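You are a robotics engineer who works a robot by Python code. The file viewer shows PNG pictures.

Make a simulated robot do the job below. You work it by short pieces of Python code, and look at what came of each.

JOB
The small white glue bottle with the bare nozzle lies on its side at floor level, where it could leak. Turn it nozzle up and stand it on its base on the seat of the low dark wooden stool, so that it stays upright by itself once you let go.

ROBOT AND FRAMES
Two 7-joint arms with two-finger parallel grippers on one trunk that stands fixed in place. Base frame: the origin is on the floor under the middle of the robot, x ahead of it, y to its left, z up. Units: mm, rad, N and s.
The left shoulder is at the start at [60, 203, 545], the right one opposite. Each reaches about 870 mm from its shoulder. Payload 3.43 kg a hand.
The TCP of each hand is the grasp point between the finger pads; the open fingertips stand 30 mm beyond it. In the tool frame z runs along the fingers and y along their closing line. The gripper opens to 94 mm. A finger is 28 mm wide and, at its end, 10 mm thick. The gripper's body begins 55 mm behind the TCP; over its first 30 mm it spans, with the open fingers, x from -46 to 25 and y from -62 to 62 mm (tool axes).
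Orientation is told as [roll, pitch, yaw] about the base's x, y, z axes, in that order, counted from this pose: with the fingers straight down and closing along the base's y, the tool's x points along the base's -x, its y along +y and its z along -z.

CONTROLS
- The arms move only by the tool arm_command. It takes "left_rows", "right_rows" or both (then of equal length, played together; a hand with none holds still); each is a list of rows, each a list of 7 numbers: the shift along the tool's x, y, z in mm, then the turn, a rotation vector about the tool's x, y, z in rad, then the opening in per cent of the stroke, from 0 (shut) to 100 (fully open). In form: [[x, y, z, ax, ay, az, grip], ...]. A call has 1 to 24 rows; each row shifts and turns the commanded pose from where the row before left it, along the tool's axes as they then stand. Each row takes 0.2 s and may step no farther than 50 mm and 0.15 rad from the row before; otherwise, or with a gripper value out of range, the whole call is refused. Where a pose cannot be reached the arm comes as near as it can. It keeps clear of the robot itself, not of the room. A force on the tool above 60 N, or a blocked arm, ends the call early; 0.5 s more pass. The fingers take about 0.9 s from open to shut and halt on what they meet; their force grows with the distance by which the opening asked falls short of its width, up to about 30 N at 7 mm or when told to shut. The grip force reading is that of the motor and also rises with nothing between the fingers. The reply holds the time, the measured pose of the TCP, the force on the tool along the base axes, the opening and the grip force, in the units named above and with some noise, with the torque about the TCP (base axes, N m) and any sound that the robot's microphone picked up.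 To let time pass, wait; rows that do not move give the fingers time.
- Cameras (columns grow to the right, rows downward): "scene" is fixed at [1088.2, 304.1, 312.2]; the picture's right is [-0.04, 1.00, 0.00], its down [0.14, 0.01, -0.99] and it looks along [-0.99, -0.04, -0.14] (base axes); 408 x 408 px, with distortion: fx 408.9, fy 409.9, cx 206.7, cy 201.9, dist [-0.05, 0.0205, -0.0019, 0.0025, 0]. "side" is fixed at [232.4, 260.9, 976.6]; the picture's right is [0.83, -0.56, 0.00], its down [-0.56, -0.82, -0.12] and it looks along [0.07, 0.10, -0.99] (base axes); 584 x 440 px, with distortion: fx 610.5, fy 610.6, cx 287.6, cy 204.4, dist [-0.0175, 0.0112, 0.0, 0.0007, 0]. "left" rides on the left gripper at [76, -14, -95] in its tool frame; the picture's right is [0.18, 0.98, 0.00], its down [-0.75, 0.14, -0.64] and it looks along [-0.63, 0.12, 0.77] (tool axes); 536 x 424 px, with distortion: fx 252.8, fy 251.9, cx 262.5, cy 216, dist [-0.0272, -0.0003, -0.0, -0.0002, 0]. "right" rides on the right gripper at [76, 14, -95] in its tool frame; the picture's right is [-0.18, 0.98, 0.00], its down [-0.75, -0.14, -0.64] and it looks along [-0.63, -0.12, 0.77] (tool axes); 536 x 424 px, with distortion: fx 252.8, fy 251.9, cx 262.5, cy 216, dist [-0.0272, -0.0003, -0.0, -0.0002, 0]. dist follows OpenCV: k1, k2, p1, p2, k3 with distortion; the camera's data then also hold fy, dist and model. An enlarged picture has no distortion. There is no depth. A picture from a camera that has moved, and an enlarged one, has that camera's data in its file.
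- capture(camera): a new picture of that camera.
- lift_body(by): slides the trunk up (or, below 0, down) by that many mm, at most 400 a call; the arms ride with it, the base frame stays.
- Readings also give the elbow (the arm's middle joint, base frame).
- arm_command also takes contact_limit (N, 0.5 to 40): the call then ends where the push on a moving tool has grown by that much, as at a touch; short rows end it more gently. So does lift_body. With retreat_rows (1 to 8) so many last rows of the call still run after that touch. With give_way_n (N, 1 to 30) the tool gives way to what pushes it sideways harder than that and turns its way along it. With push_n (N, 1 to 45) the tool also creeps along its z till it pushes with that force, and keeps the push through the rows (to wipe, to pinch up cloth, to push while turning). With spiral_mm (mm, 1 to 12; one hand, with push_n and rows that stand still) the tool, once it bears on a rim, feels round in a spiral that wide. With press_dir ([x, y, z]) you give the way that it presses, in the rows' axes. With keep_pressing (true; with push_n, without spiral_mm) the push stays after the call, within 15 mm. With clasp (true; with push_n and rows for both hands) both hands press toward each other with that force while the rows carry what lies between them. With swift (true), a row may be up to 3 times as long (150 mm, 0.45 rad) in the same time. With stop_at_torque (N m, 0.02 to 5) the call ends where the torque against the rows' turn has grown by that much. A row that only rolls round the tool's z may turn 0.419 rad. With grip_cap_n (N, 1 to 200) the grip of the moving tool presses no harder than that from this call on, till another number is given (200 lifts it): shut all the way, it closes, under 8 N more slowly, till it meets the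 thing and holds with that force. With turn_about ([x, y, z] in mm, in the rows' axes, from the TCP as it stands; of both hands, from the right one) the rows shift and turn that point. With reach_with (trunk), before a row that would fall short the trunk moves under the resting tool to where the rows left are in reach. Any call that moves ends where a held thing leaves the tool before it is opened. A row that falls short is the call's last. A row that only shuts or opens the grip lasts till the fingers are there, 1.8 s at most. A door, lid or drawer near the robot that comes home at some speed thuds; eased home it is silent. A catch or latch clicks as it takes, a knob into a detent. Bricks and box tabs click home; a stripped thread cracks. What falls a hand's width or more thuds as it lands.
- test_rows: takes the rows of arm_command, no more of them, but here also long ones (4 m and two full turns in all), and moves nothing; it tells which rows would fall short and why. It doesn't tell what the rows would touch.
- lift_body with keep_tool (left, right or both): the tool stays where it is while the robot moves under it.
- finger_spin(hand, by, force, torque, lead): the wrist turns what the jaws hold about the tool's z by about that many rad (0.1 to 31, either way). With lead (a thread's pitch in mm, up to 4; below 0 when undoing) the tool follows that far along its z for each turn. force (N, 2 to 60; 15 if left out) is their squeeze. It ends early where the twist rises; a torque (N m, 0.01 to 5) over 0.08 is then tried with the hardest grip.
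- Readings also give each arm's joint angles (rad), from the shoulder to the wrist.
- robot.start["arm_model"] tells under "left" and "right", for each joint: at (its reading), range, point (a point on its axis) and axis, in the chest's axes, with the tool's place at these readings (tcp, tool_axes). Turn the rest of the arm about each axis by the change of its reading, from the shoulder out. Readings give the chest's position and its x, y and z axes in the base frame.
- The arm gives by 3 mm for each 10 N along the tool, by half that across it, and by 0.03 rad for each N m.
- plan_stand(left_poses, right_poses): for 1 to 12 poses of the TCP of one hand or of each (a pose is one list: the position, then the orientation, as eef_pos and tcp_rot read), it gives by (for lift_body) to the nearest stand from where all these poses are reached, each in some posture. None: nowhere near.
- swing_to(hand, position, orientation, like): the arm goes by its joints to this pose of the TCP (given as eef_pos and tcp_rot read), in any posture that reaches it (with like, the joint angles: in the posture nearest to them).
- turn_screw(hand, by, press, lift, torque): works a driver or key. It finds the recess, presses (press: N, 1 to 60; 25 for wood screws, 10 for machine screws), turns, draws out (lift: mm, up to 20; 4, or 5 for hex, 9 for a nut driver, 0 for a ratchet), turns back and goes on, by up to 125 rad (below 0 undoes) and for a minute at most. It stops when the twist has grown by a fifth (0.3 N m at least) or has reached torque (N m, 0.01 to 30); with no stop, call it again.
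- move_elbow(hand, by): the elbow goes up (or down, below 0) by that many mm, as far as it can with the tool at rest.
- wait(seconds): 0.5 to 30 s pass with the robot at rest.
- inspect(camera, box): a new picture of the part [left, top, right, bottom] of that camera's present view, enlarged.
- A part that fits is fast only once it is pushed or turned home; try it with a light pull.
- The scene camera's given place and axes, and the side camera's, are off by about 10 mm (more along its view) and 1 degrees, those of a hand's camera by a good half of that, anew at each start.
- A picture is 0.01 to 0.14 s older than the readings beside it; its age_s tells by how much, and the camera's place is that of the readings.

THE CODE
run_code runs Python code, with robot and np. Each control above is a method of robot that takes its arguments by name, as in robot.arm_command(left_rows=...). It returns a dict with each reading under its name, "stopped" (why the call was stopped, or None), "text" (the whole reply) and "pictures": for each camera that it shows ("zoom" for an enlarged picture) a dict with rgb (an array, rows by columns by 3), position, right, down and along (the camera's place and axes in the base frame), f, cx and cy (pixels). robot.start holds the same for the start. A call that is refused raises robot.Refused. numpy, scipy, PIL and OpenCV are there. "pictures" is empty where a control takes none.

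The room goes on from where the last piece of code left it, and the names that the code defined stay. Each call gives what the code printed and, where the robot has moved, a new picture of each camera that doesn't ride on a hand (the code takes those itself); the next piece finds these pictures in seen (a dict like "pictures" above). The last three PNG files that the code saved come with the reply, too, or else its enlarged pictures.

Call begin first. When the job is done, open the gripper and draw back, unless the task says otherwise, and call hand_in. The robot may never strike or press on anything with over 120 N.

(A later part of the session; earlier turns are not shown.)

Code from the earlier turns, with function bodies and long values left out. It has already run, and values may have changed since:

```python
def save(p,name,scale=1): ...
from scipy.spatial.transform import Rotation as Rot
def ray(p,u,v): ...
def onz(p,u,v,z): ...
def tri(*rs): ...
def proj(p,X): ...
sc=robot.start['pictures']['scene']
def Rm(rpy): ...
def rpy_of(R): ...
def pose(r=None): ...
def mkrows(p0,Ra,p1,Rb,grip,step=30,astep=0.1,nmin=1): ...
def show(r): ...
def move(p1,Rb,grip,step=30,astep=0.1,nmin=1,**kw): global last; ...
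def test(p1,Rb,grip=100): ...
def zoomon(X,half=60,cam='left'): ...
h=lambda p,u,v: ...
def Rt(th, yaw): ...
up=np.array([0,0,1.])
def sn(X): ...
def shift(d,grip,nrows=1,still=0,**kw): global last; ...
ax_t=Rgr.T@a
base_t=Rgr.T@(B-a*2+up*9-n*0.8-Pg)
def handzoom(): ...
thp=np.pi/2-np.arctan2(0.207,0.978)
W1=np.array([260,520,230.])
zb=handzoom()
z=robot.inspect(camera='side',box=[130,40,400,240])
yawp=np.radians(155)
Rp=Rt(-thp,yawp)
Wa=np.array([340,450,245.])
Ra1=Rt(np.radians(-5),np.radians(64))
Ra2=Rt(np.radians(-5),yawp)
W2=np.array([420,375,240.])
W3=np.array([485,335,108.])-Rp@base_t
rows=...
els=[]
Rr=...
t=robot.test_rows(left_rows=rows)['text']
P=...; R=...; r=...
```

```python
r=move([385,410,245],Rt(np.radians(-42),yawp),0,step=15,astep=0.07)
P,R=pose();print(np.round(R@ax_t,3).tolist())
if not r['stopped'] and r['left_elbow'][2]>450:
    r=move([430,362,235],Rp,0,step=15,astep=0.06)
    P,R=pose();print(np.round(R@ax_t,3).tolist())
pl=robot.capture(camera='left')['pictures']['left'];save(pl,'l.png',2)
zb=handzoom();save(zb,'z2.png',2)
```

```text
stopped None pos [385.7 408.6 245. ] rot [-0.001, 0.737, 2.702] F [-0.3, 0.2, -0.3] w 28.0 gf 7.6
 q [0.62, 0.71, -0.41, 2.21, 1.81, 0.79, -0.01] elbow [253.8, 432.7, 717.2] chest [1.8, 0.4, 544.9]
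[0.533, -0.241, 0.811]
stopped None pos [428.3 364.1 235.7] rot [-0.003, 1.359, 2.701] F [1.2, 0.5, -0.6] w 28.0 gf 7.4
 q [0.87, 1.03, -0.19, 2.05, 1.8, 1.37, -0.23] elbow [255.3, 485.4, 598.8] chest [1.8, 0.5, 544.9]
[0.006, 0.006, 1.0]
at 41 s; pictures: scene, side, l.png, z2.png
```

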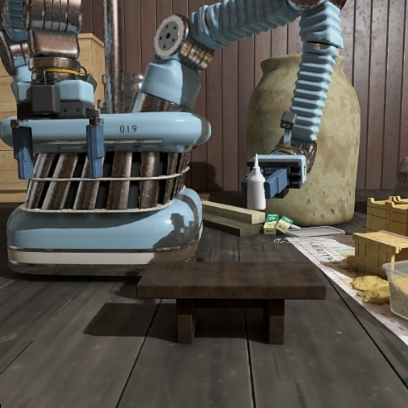

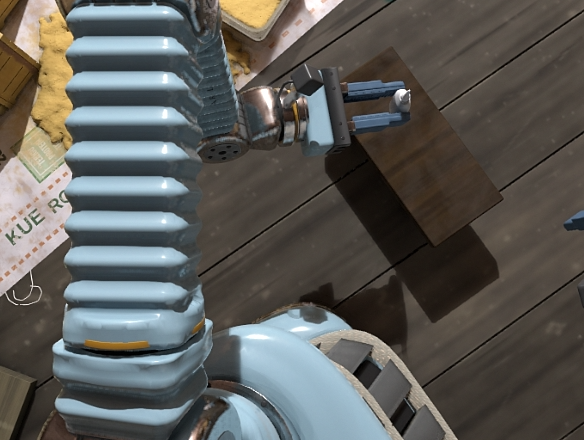

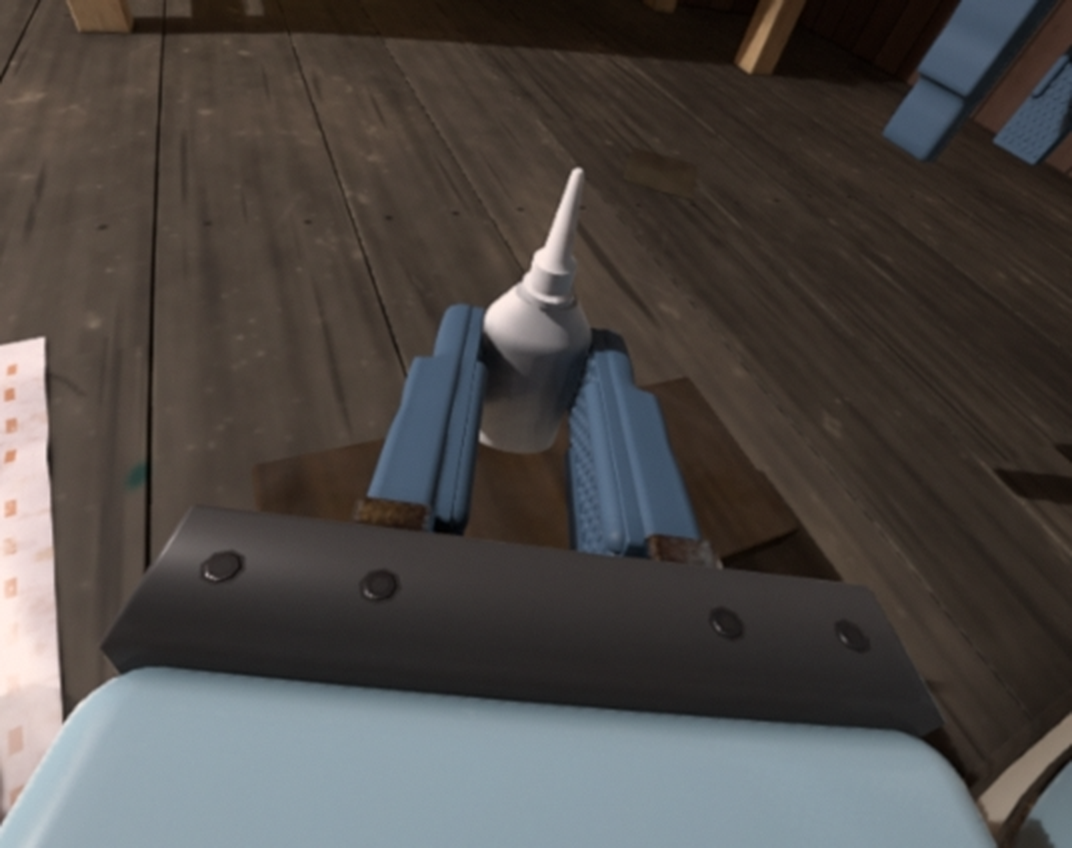

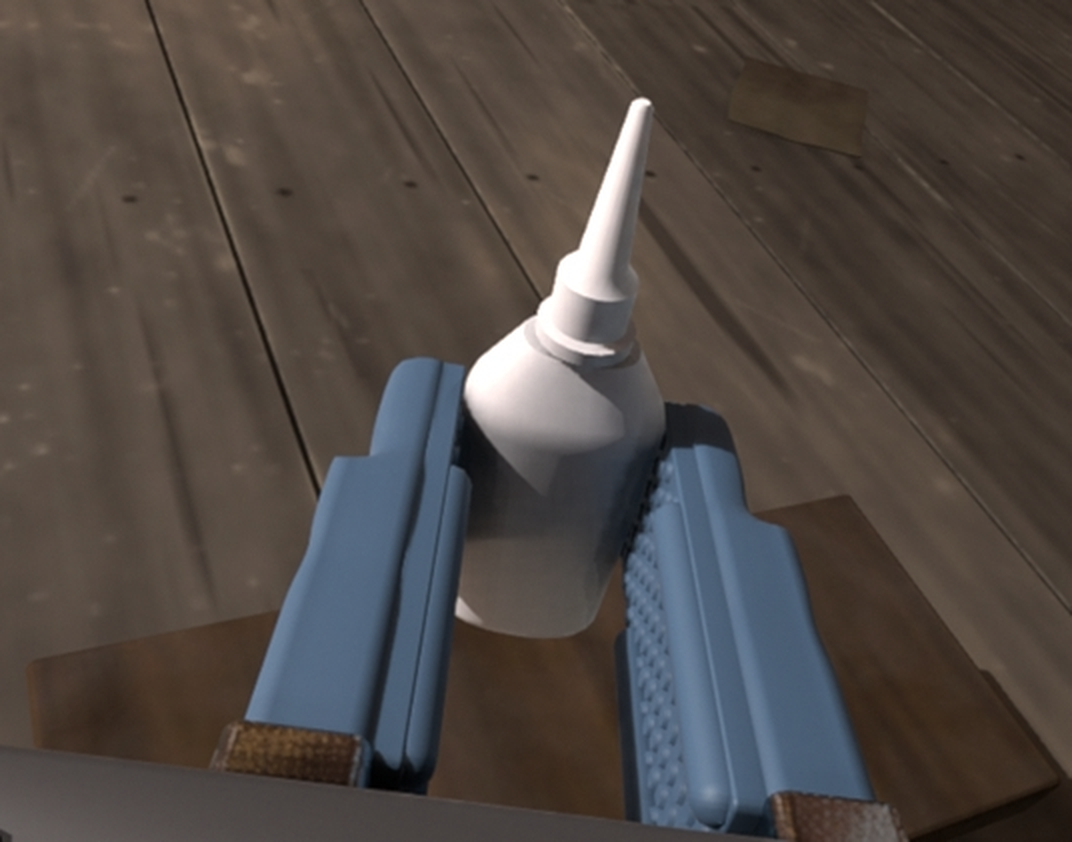

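```python
zA=zb
for zz in (100,105,110,115):
    print(zz,[onz(zA,u/2,v/2,zz) for u,v in [(27,663),(849,495),(1060,775)]])
W3=np.array([470,325,108.])-Rp@base_t
r=move(W3+up*45,Rp,0,step=10)
r=shift([0,0,0],0,1,2)
P,R=pose();print(np.round(R@ax_t,3).tolist(),P+R@base_t)
pl=robot.capture(camera='left')['pictures']['left'];save(pl,'l.png',2)
pr=robot.capture(camera='right')['pictures']['right'];save(pr,'r.png',2);print(proj(pr,P+R@base_t),pr['position'])
u,v=proj(sc,P+R@base_t+up*25)
z=robot.inspect(camera='scene',box=[int(u-60),int(v-60),int(u+60),int(v+60)]); zg=z['pictures']['zoom'];save(zg,'z1.png',2)
```

```text
100 [array([530.8, 444. , 100. ]), array([529.7, 169.4, 100. ]), array([410.4, 170.4, 100. ])]
105 [array([527.2, 443.3, 105. ]), array([526.1, 174.6, 105. ]), array([409.4, 175.6, 105. ])]
110 [array([523.5, 442.5, 110. ]), array([522.5, 179.9, 110. ]), array([408.4, 180.9, 110. ])]
115 [array([519.9, 441.8, 115. ]), array([518.9, 185.1, 115. ]), array([407.4, 186.1, 115. ])]
stopped None pos [447.7 335.3 189.3] rot [-0.003, 1.359, 2.701] F [0.2, -0.2, 0.5] w 28.0 gf 7.4
 q [0.85, 1.19, -0.14, 1.95, 1.88, 1.35, -0.29] elbow [273.6, 475.0, 550.5] chest [1.9, 0.4, 544.9]
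stopped None pos [447.7 335.4 189.5] rot [-0.003, 1.359, 2.702] F [-0.2, -0.1, -0.4] w 28.0 gf 7.3
 q [0.85, 1.19, -0.14, 1.95, 1.88, 1.35, -0.29] elbow [273.8, 475.0, 550.0] chest [1.8, 0.4, 544.9]
 tip [-302.6  -81.3  183.2]
[0.006, 0.006, 1.0] [469.9 324.8 154.1]
[615.2 -26.7] [452.9  79.5 383.8]
at 44 s; pictures: scene, side, l.png, r.png, z1.png
```

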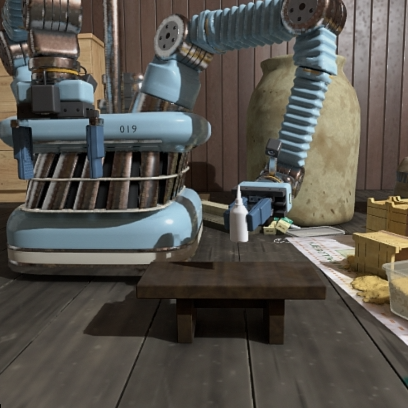

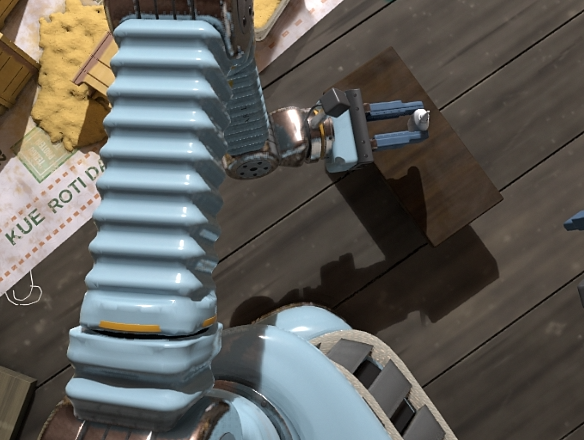

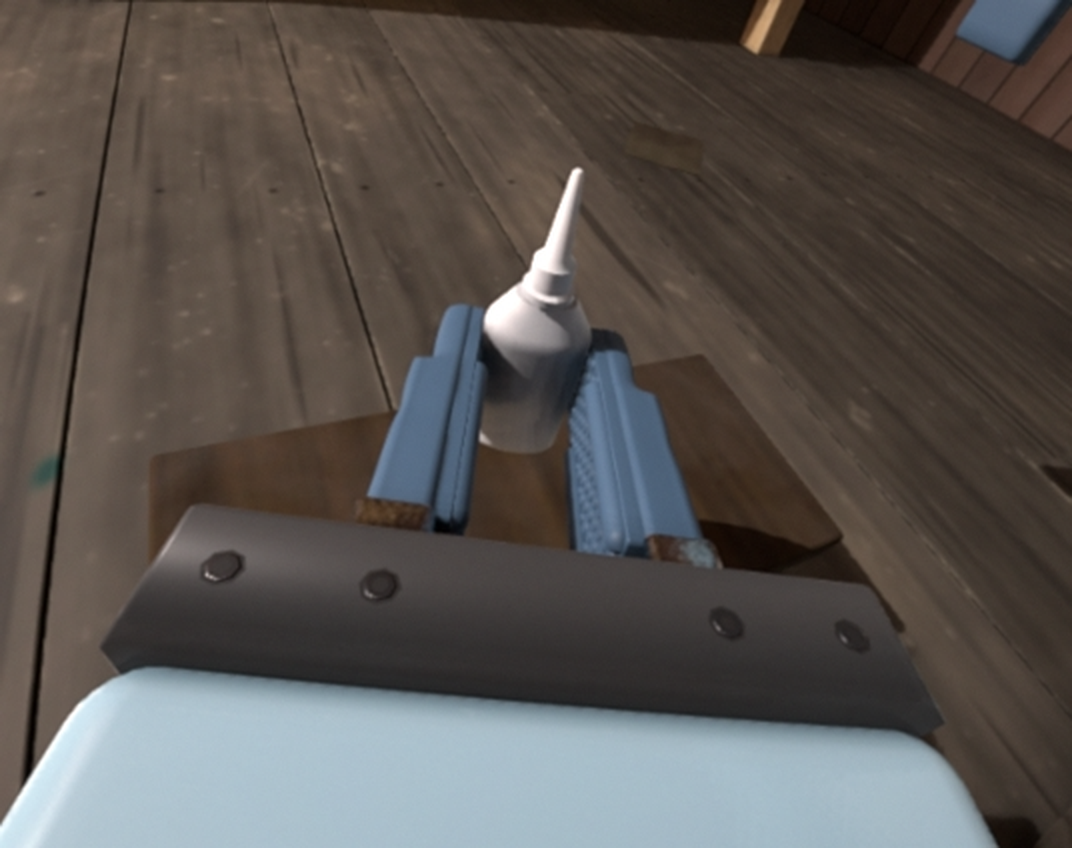

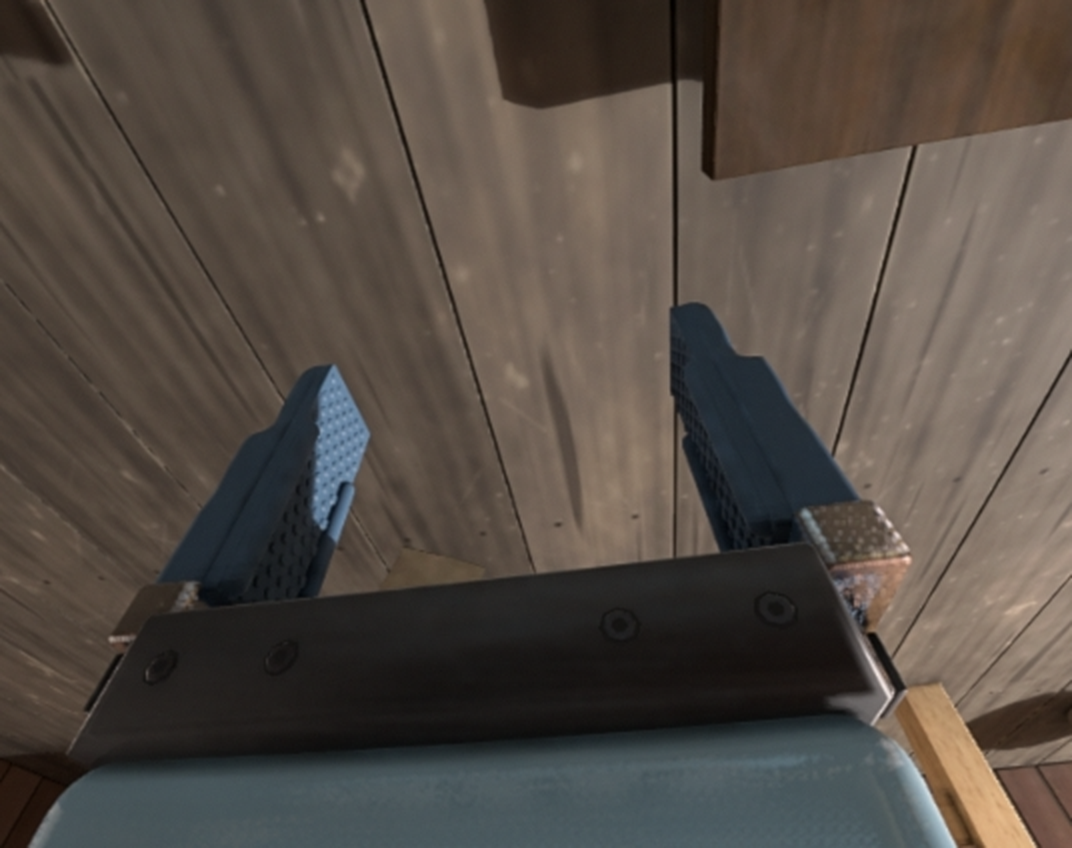

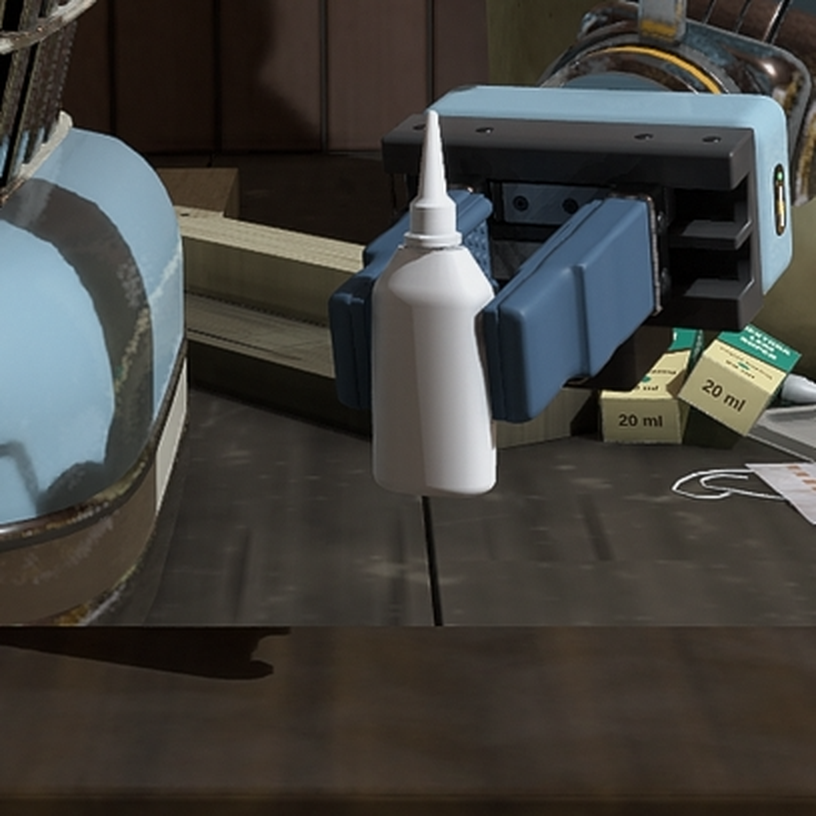

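```python
for A_,B_ in [((27,663),(152,457)),((849,495),(701,354)),((1060,775),(841,538))]: print(tri(h(zA,*A_),h(pl,*B_)))
def rep():
    P,R=pose();print(' axis',np.round(R@ax_t,3).tolist(),'base',P+R@base_t)
r=shift(-up*32+np.array([-2,0,0]),0,8,2,contact_limit=3);rep()
u,v=proj(sc,np.array([468,325,150]))
def scz(name,half=55):
    z=robot.inspect(camera='scene',box=[int(u-half),int(v-half),int(u+half),int(v+half)])['pictures']['zoom'];save(z,name,2);return z
_=scz('z1.png')
```

```text
(array([536.1, 445. ,  93.6]), [0.3, 0.3])
(array([534.3, 164.6,  94.8]), [0.9, 0.9])
(array([412.5, 156.5,  85.1]), [1.4, 1.4])
stopped None pos [447.6 335.8 155.4] rot [-0.003, 1.359, 2.701] F [0.2, -0.1, 0.1] w 28.0 gf 7.5
 q [0.86, 1.27, -0.16, 1.86, 1.88, 1.37, -0.28] elbow [279.1, 471.7, 513.6] chest [1.0, 1.0, 542.0]
 tip [-302.3  -81.   149.1]
 axis [0.006, 0.006, 1.0] base [469.8 325.2 120. ]
at 46 s; pictures: scene, side, z1.png
```

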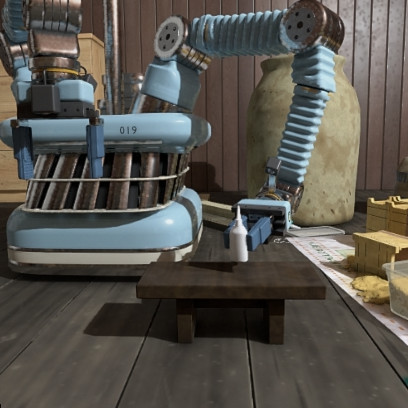

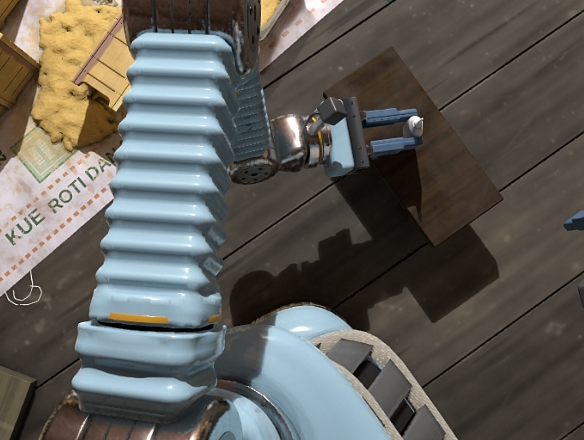

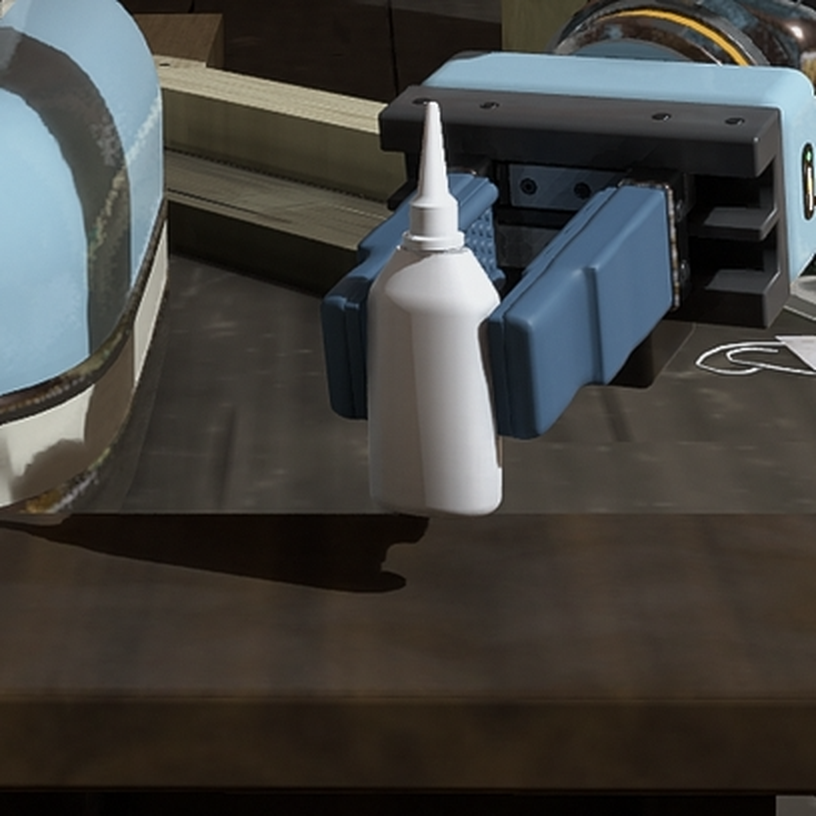

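```python
r=shift(-up*11,0,6,1,contact_limit=2.5);rep()
if not r['stopped']:
    r=shift(-up*15,0,22,2,contact_limit=2);rep()
last=robot.wait(seconds=0.6);print(last['left_ft_force'],last.get('left_mean force'),last['left_wrist_torque']);rep()
_=scz('z1.png');zb=handzoom();save(zb,'z2.png',2)
```

```text
stopped None pos [445.6 334.5 144.8] rot [-0.001, 1.359, 2.702] F [0.2, -0.5, -1.0] w 28.0 gf 7.9
 q [0.87, 1.31, -0.15, 1.82, 1.88, 1.36, -0.28] elbow [273.7, 467.5, 504.3] chest [1.0, 1.0, 542.0]
 tip [-301.2  -83.1  138.5]
 axis [0.006, 0.006, 1.0] base [467.8 323.9 109.4]
stopped stopped in row 14 (left hand): the force on the tool changed by as much as was asked; the commanded pose now lies on the row's line, as far along as the tool got pos [446.4 335.4 138.2] rot [-0.003, 1.359, 2.706] F [0.1, -0.7, -0.3] w 28.0 gf 7.4
 q [0.87, 1.33, -0.15, 1.8, 1.87, 1.36, -0.27] elbow [276.9, 464.9, 497.5] chest [1.0, 1.0, 541.9]
 tip [-301.5  -81.8  131.9]
 axis [0.006, 0.006, 1.0] base [468.7 324.9 102.8]
[-0.8, -0.1, -0.4] [-0.18, 0.44, -0.2] [0.02, 0.02, 0.03]
 axis [0.006, 0.006, 1.0] base [468.7 324.8 102.9]
at 51 s; pictures: scene, side, z1.png, z2.png
```

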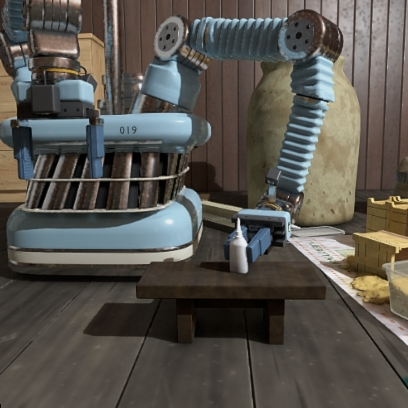

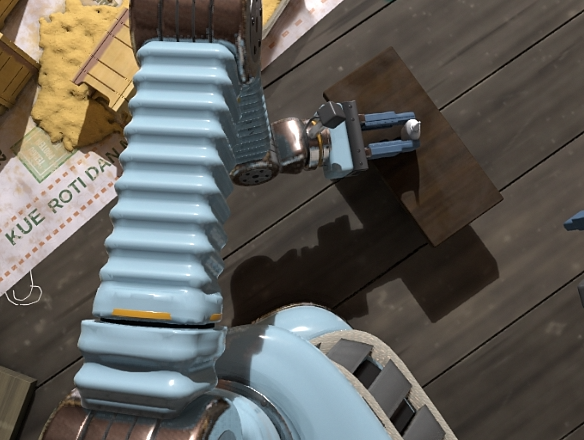

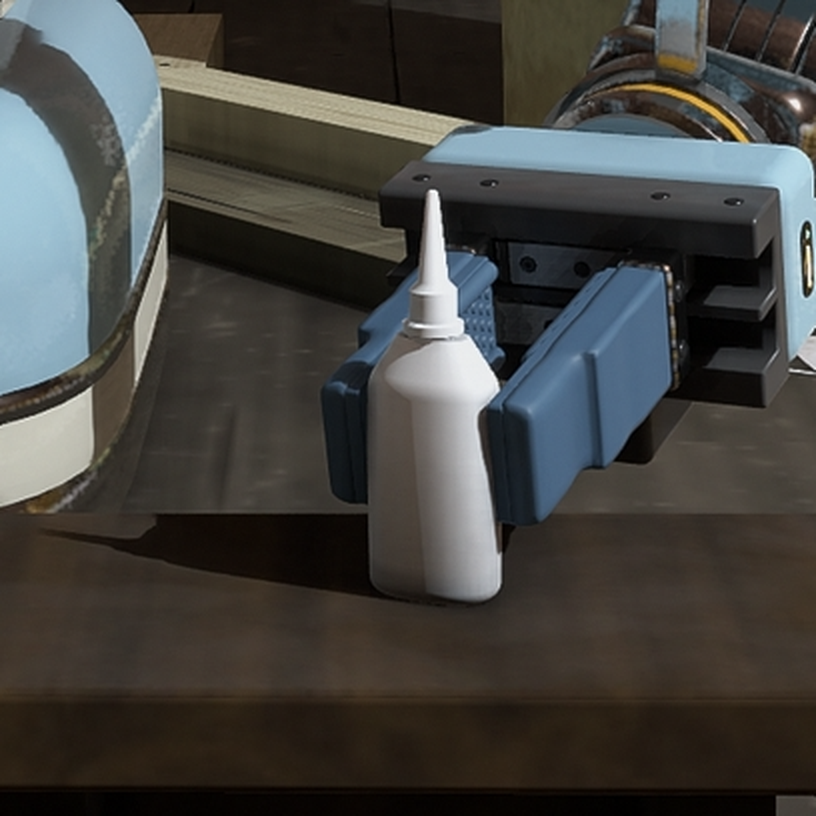

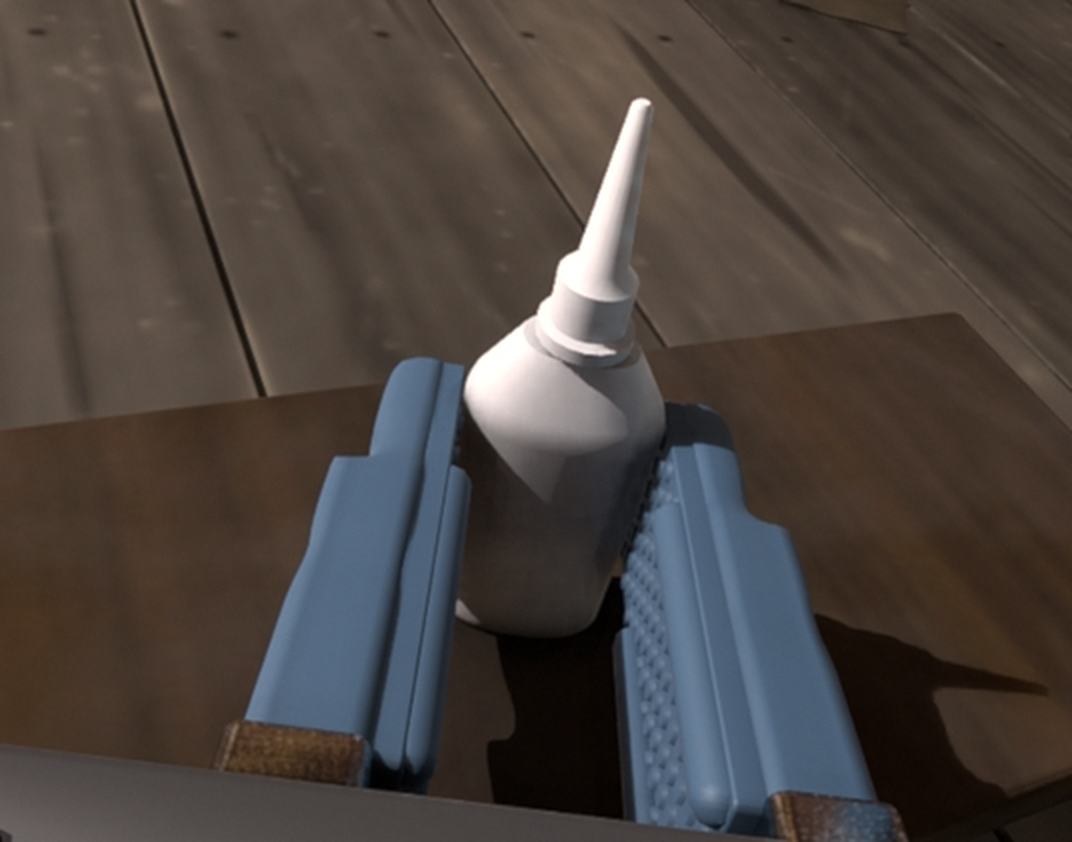

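```python
for i in range(4):
    r=shift(-up*0.5,0,1,3);rep();f=r.get('left_mean force');print('mean',f)
    if f[2]>0.7: break
_=scz('z1.png',35)
```

```text
stopped None pos [446.5 335.3 138.3] rot [-0.003, 1.359, 2.704] F [0.1, 0.7, -0.8] w 28.0 gf 7.0
 q [0.87, 1.33, -0.15, 1.8, 1.87, 1.36, -0.27] elbow [276.9, 464.9, 497.5] chest [1.0, 1.0, 542.0]
 tip [-301.6  -81.9  132. ]
 axis [0.006, 0.006, 1.0] base [468.7 324.8 102.9]
mean [-0.3, -0.09, -0.19]
stopped None pos [445.9 335.4 138. ] rot [-0.003, 1.362, 2.704] F [0.7, 0.1, 2.9] w 28.0 gf 7.4
 q [0.87, 1.33, -0.15, 1.8, 1.87, 1.37, -0.27] elbow [272.9, 470.6, 496.0] chest [1.0, 1.0, 542.0]
 tip [-301.1  -82.1  131.8]
 axis [0.003, 0.007, 1.0] base [468.2 324.8 102.7]
mean [0.94, -0.02, 2.26]
at 53 s; pictures: scene, side, z1.png
```

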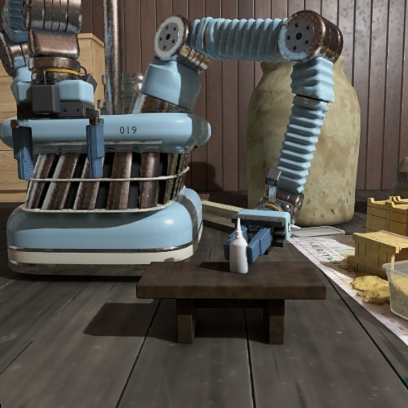

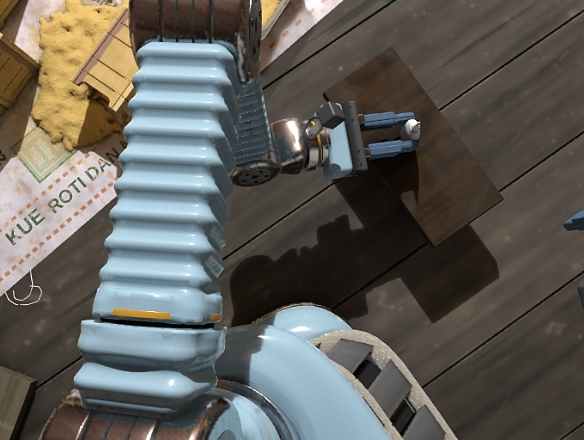

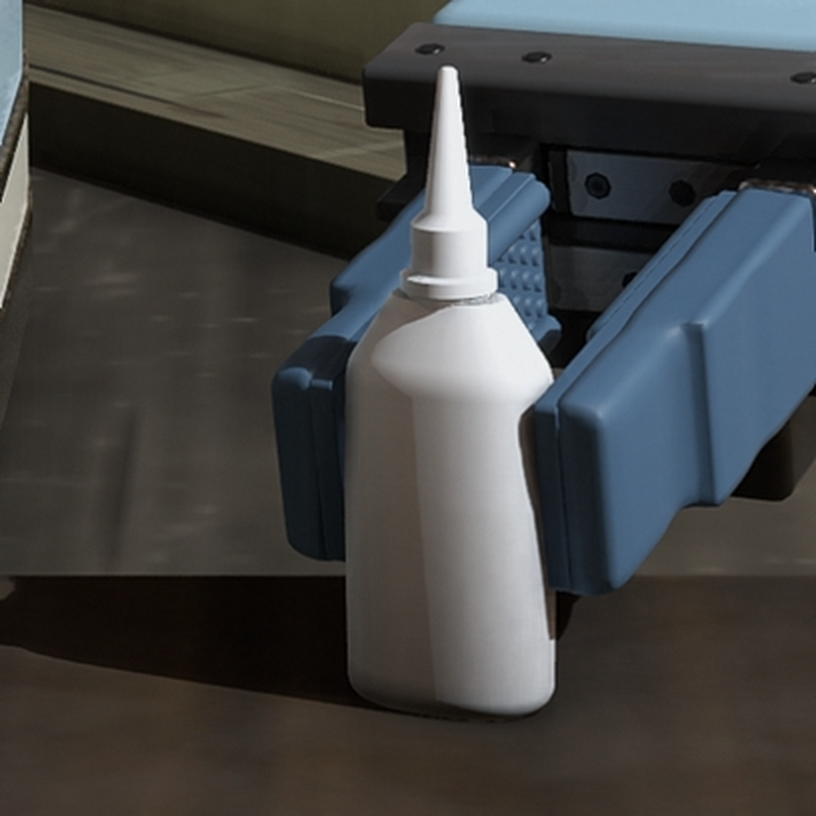

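```python
rows=[[0,0,0,0,0,0,g] for g in (34,34,38,42,48,55,62,62,62)]
last=robot.arm_command(left_rows=rows);show(last);print(last['text'][-300:])
_=scz('z1.png',45);zb=handzoom();save(zb,'z2.png',2)
```

```text
stopped None pos [445.6 335.8 134.6] rot [-0.003, 1.357, 2.702] F [0.1, 0.4, 0.5] w 57.8 gf 0.0
 q [0.87, 1.33, -0.15, 1.8, 1.87, 1.36, -0.28] elbow [276.8, 468.7, 494.6] chest [1.0, 1.0, 542.0]
 1.154, -0.271, 1.457, -0.086, 0.723, 0.581]
right_elbow: [329.2, -59.3, 711.1]
left joints allow a turn about the tool's z of: [3.142, -3.316]
trunk travel left (down, up): [-99.0, 151.0]
chest position: [1.0, 1.0, 542.0]
chest axes: [[1.0, 0.0, -0.0026], [0.0, 1.0, -0.0019], [0.0026, 0.0019, 1.0]]
at 56 s; pictures: scene, side, z1.png, z2.png
```

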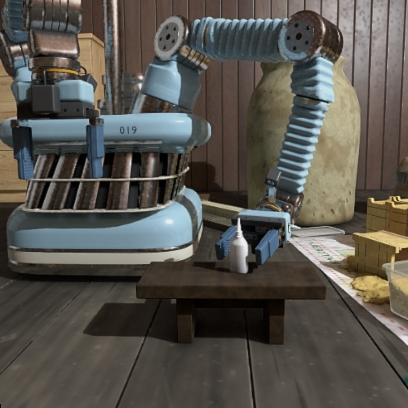

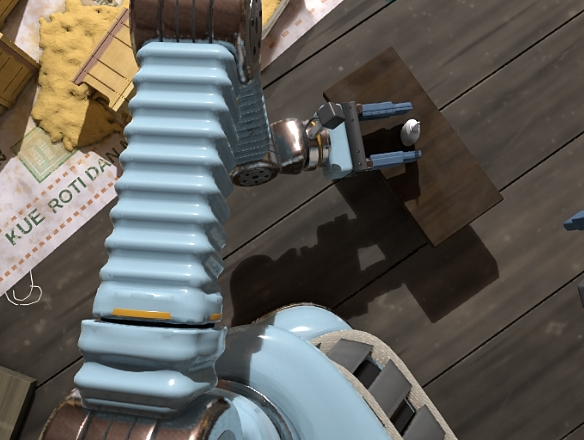

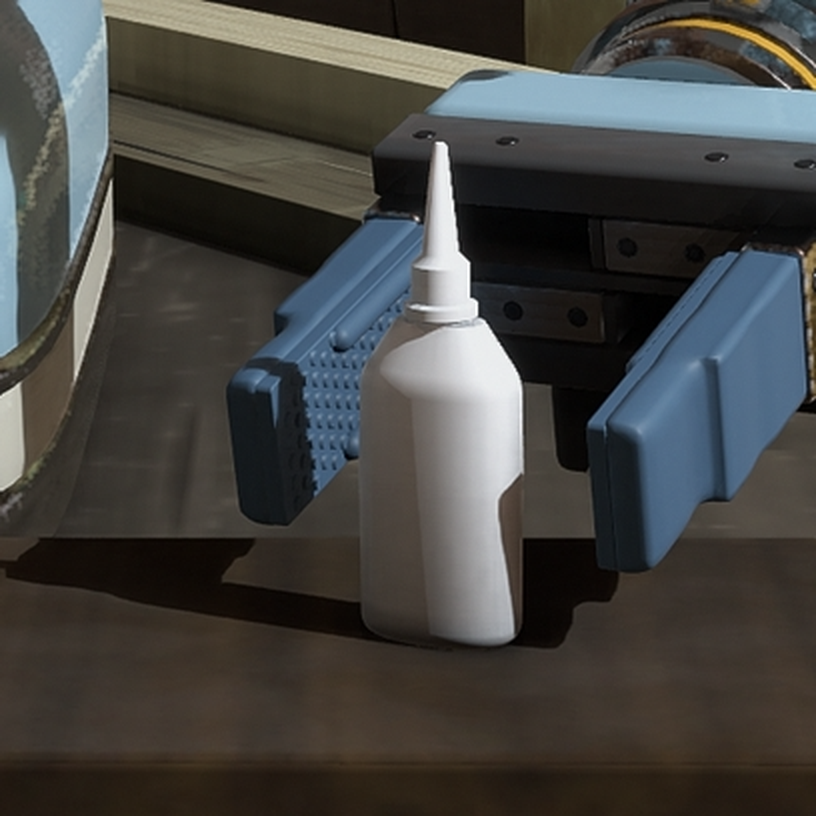

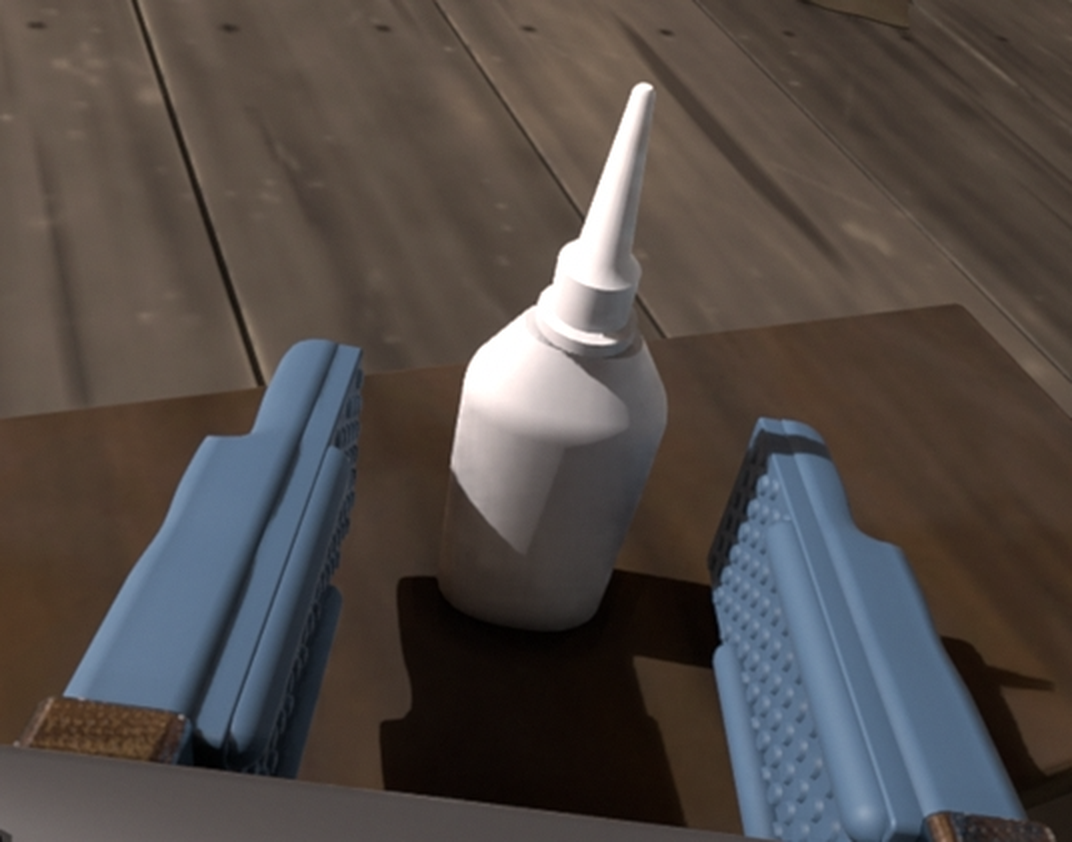

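```python
P,R=pose()
r=shift(-R[:,2]*55+up*15,62,8,0)
r=shift(-R[:,2]*25+up*110,100,10,1)
last=robot.wait(seconds=5);show(last)
z=robot.inspect(camera='scene',box=[150,200,408,360])['pictures']['zoom'];save(z,'z1.png',2)
z=robot.inspect(camera='side',box=[220,20,520,260])['pictures']['zoom'];save(z,'z2.png',2)
pl=robot.capture(camera='left')['pictures']['left'];save(pl,'l.png',2)
```

```text
stopped None pos [397.2 358.  161. ] rot [-0.003, 1.355, 2.702] F [-0.3, -0.8, -0.1] w 57.8 gf 0.0
 q [0.94, 1.24, -0.22, 1.92, 1.78, 1.43, -0.3] elbow [252.6, 491.4, 518.4] chest [1.0, 1.1, 542.0]
 tip [-247.5  -86.   154.6]
stopped None pos [372.1 366.9 277.3] rot [-0.003, 1.359, 2.704] F [0.0, -0.7, 0.1] w 93.8 gf 0.0
 q [0.91, 0.92, -0.28, 2.22, 1.7, 1.45, -0.29] elbow [231.3, 488.7, 636.6] chest [1.4, -0.1, 546.7]
 tip [-221.2  -90.3  271. ]
stopped None pos [372.1 367.3 277.1] rot [-0.003, 1.359, 2.702] F [0.5, 0.2, 0.6] w 93.8 gf 0.0
 q [0.91, 0.92, -0.28, 2.22, 1.7, 1.45, -0.29] elbow [233.0, 487.3, 634.4] chest [1.4, -0.1, 546.7]
at 65 s; pictures: scene, side, z1.png, z2.png, l.png
```

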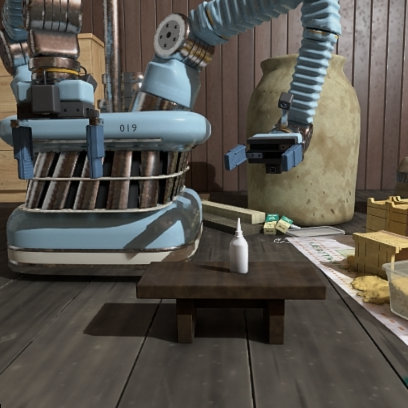

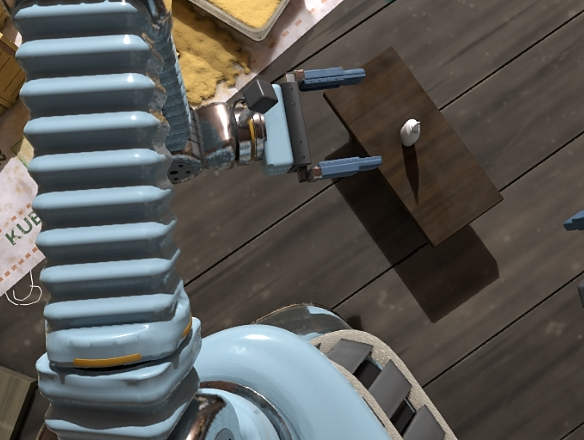

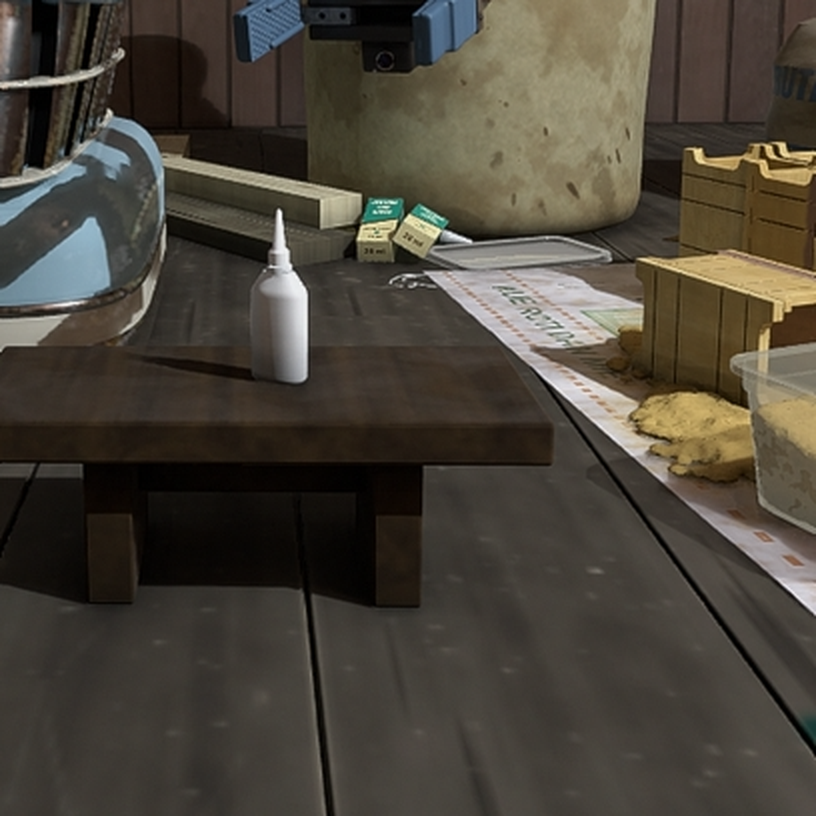

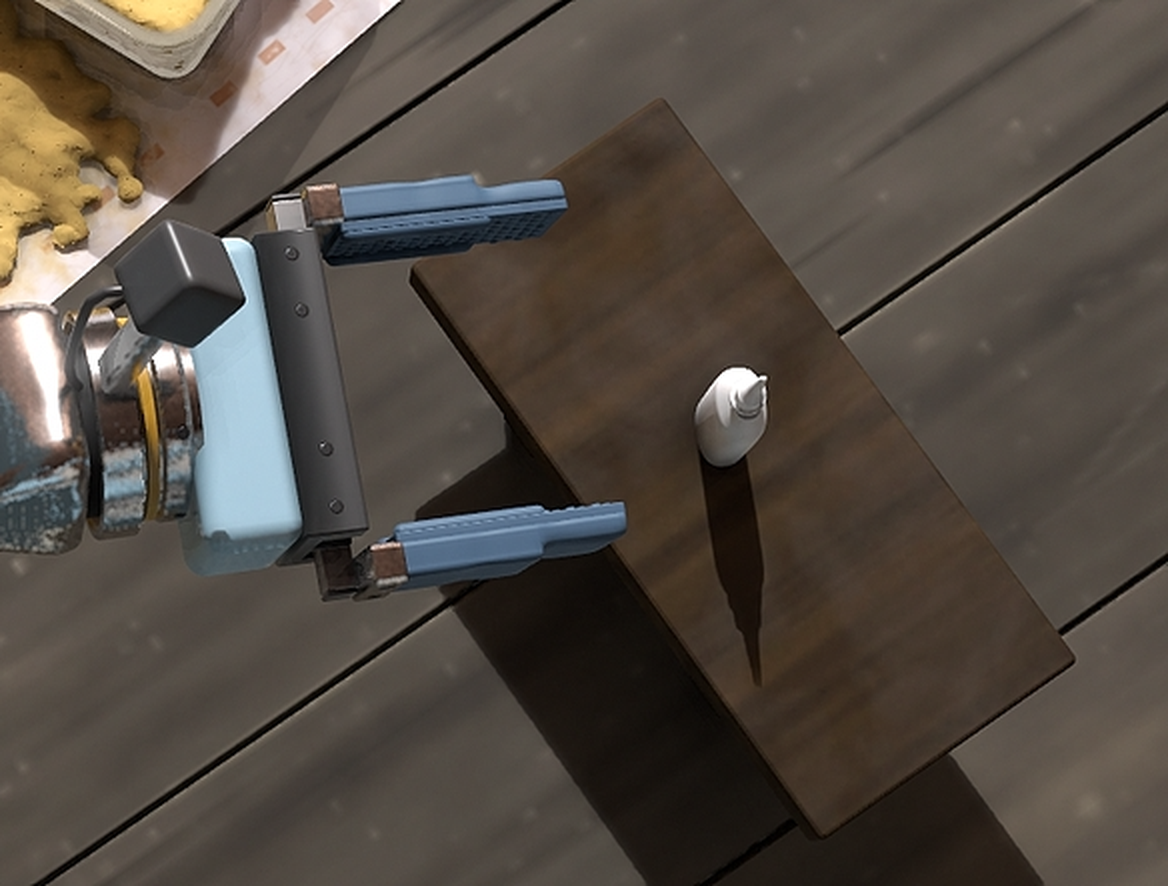

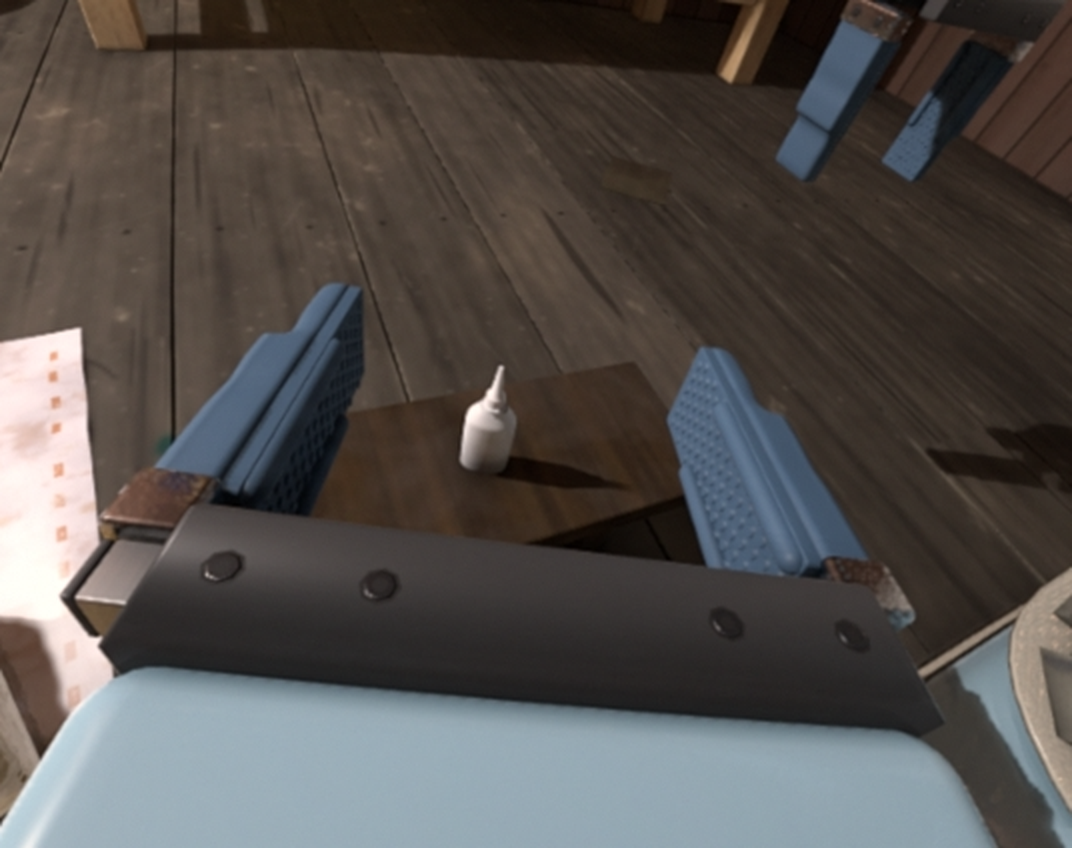

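Request:
hand_in()

```text
Handed in.
```

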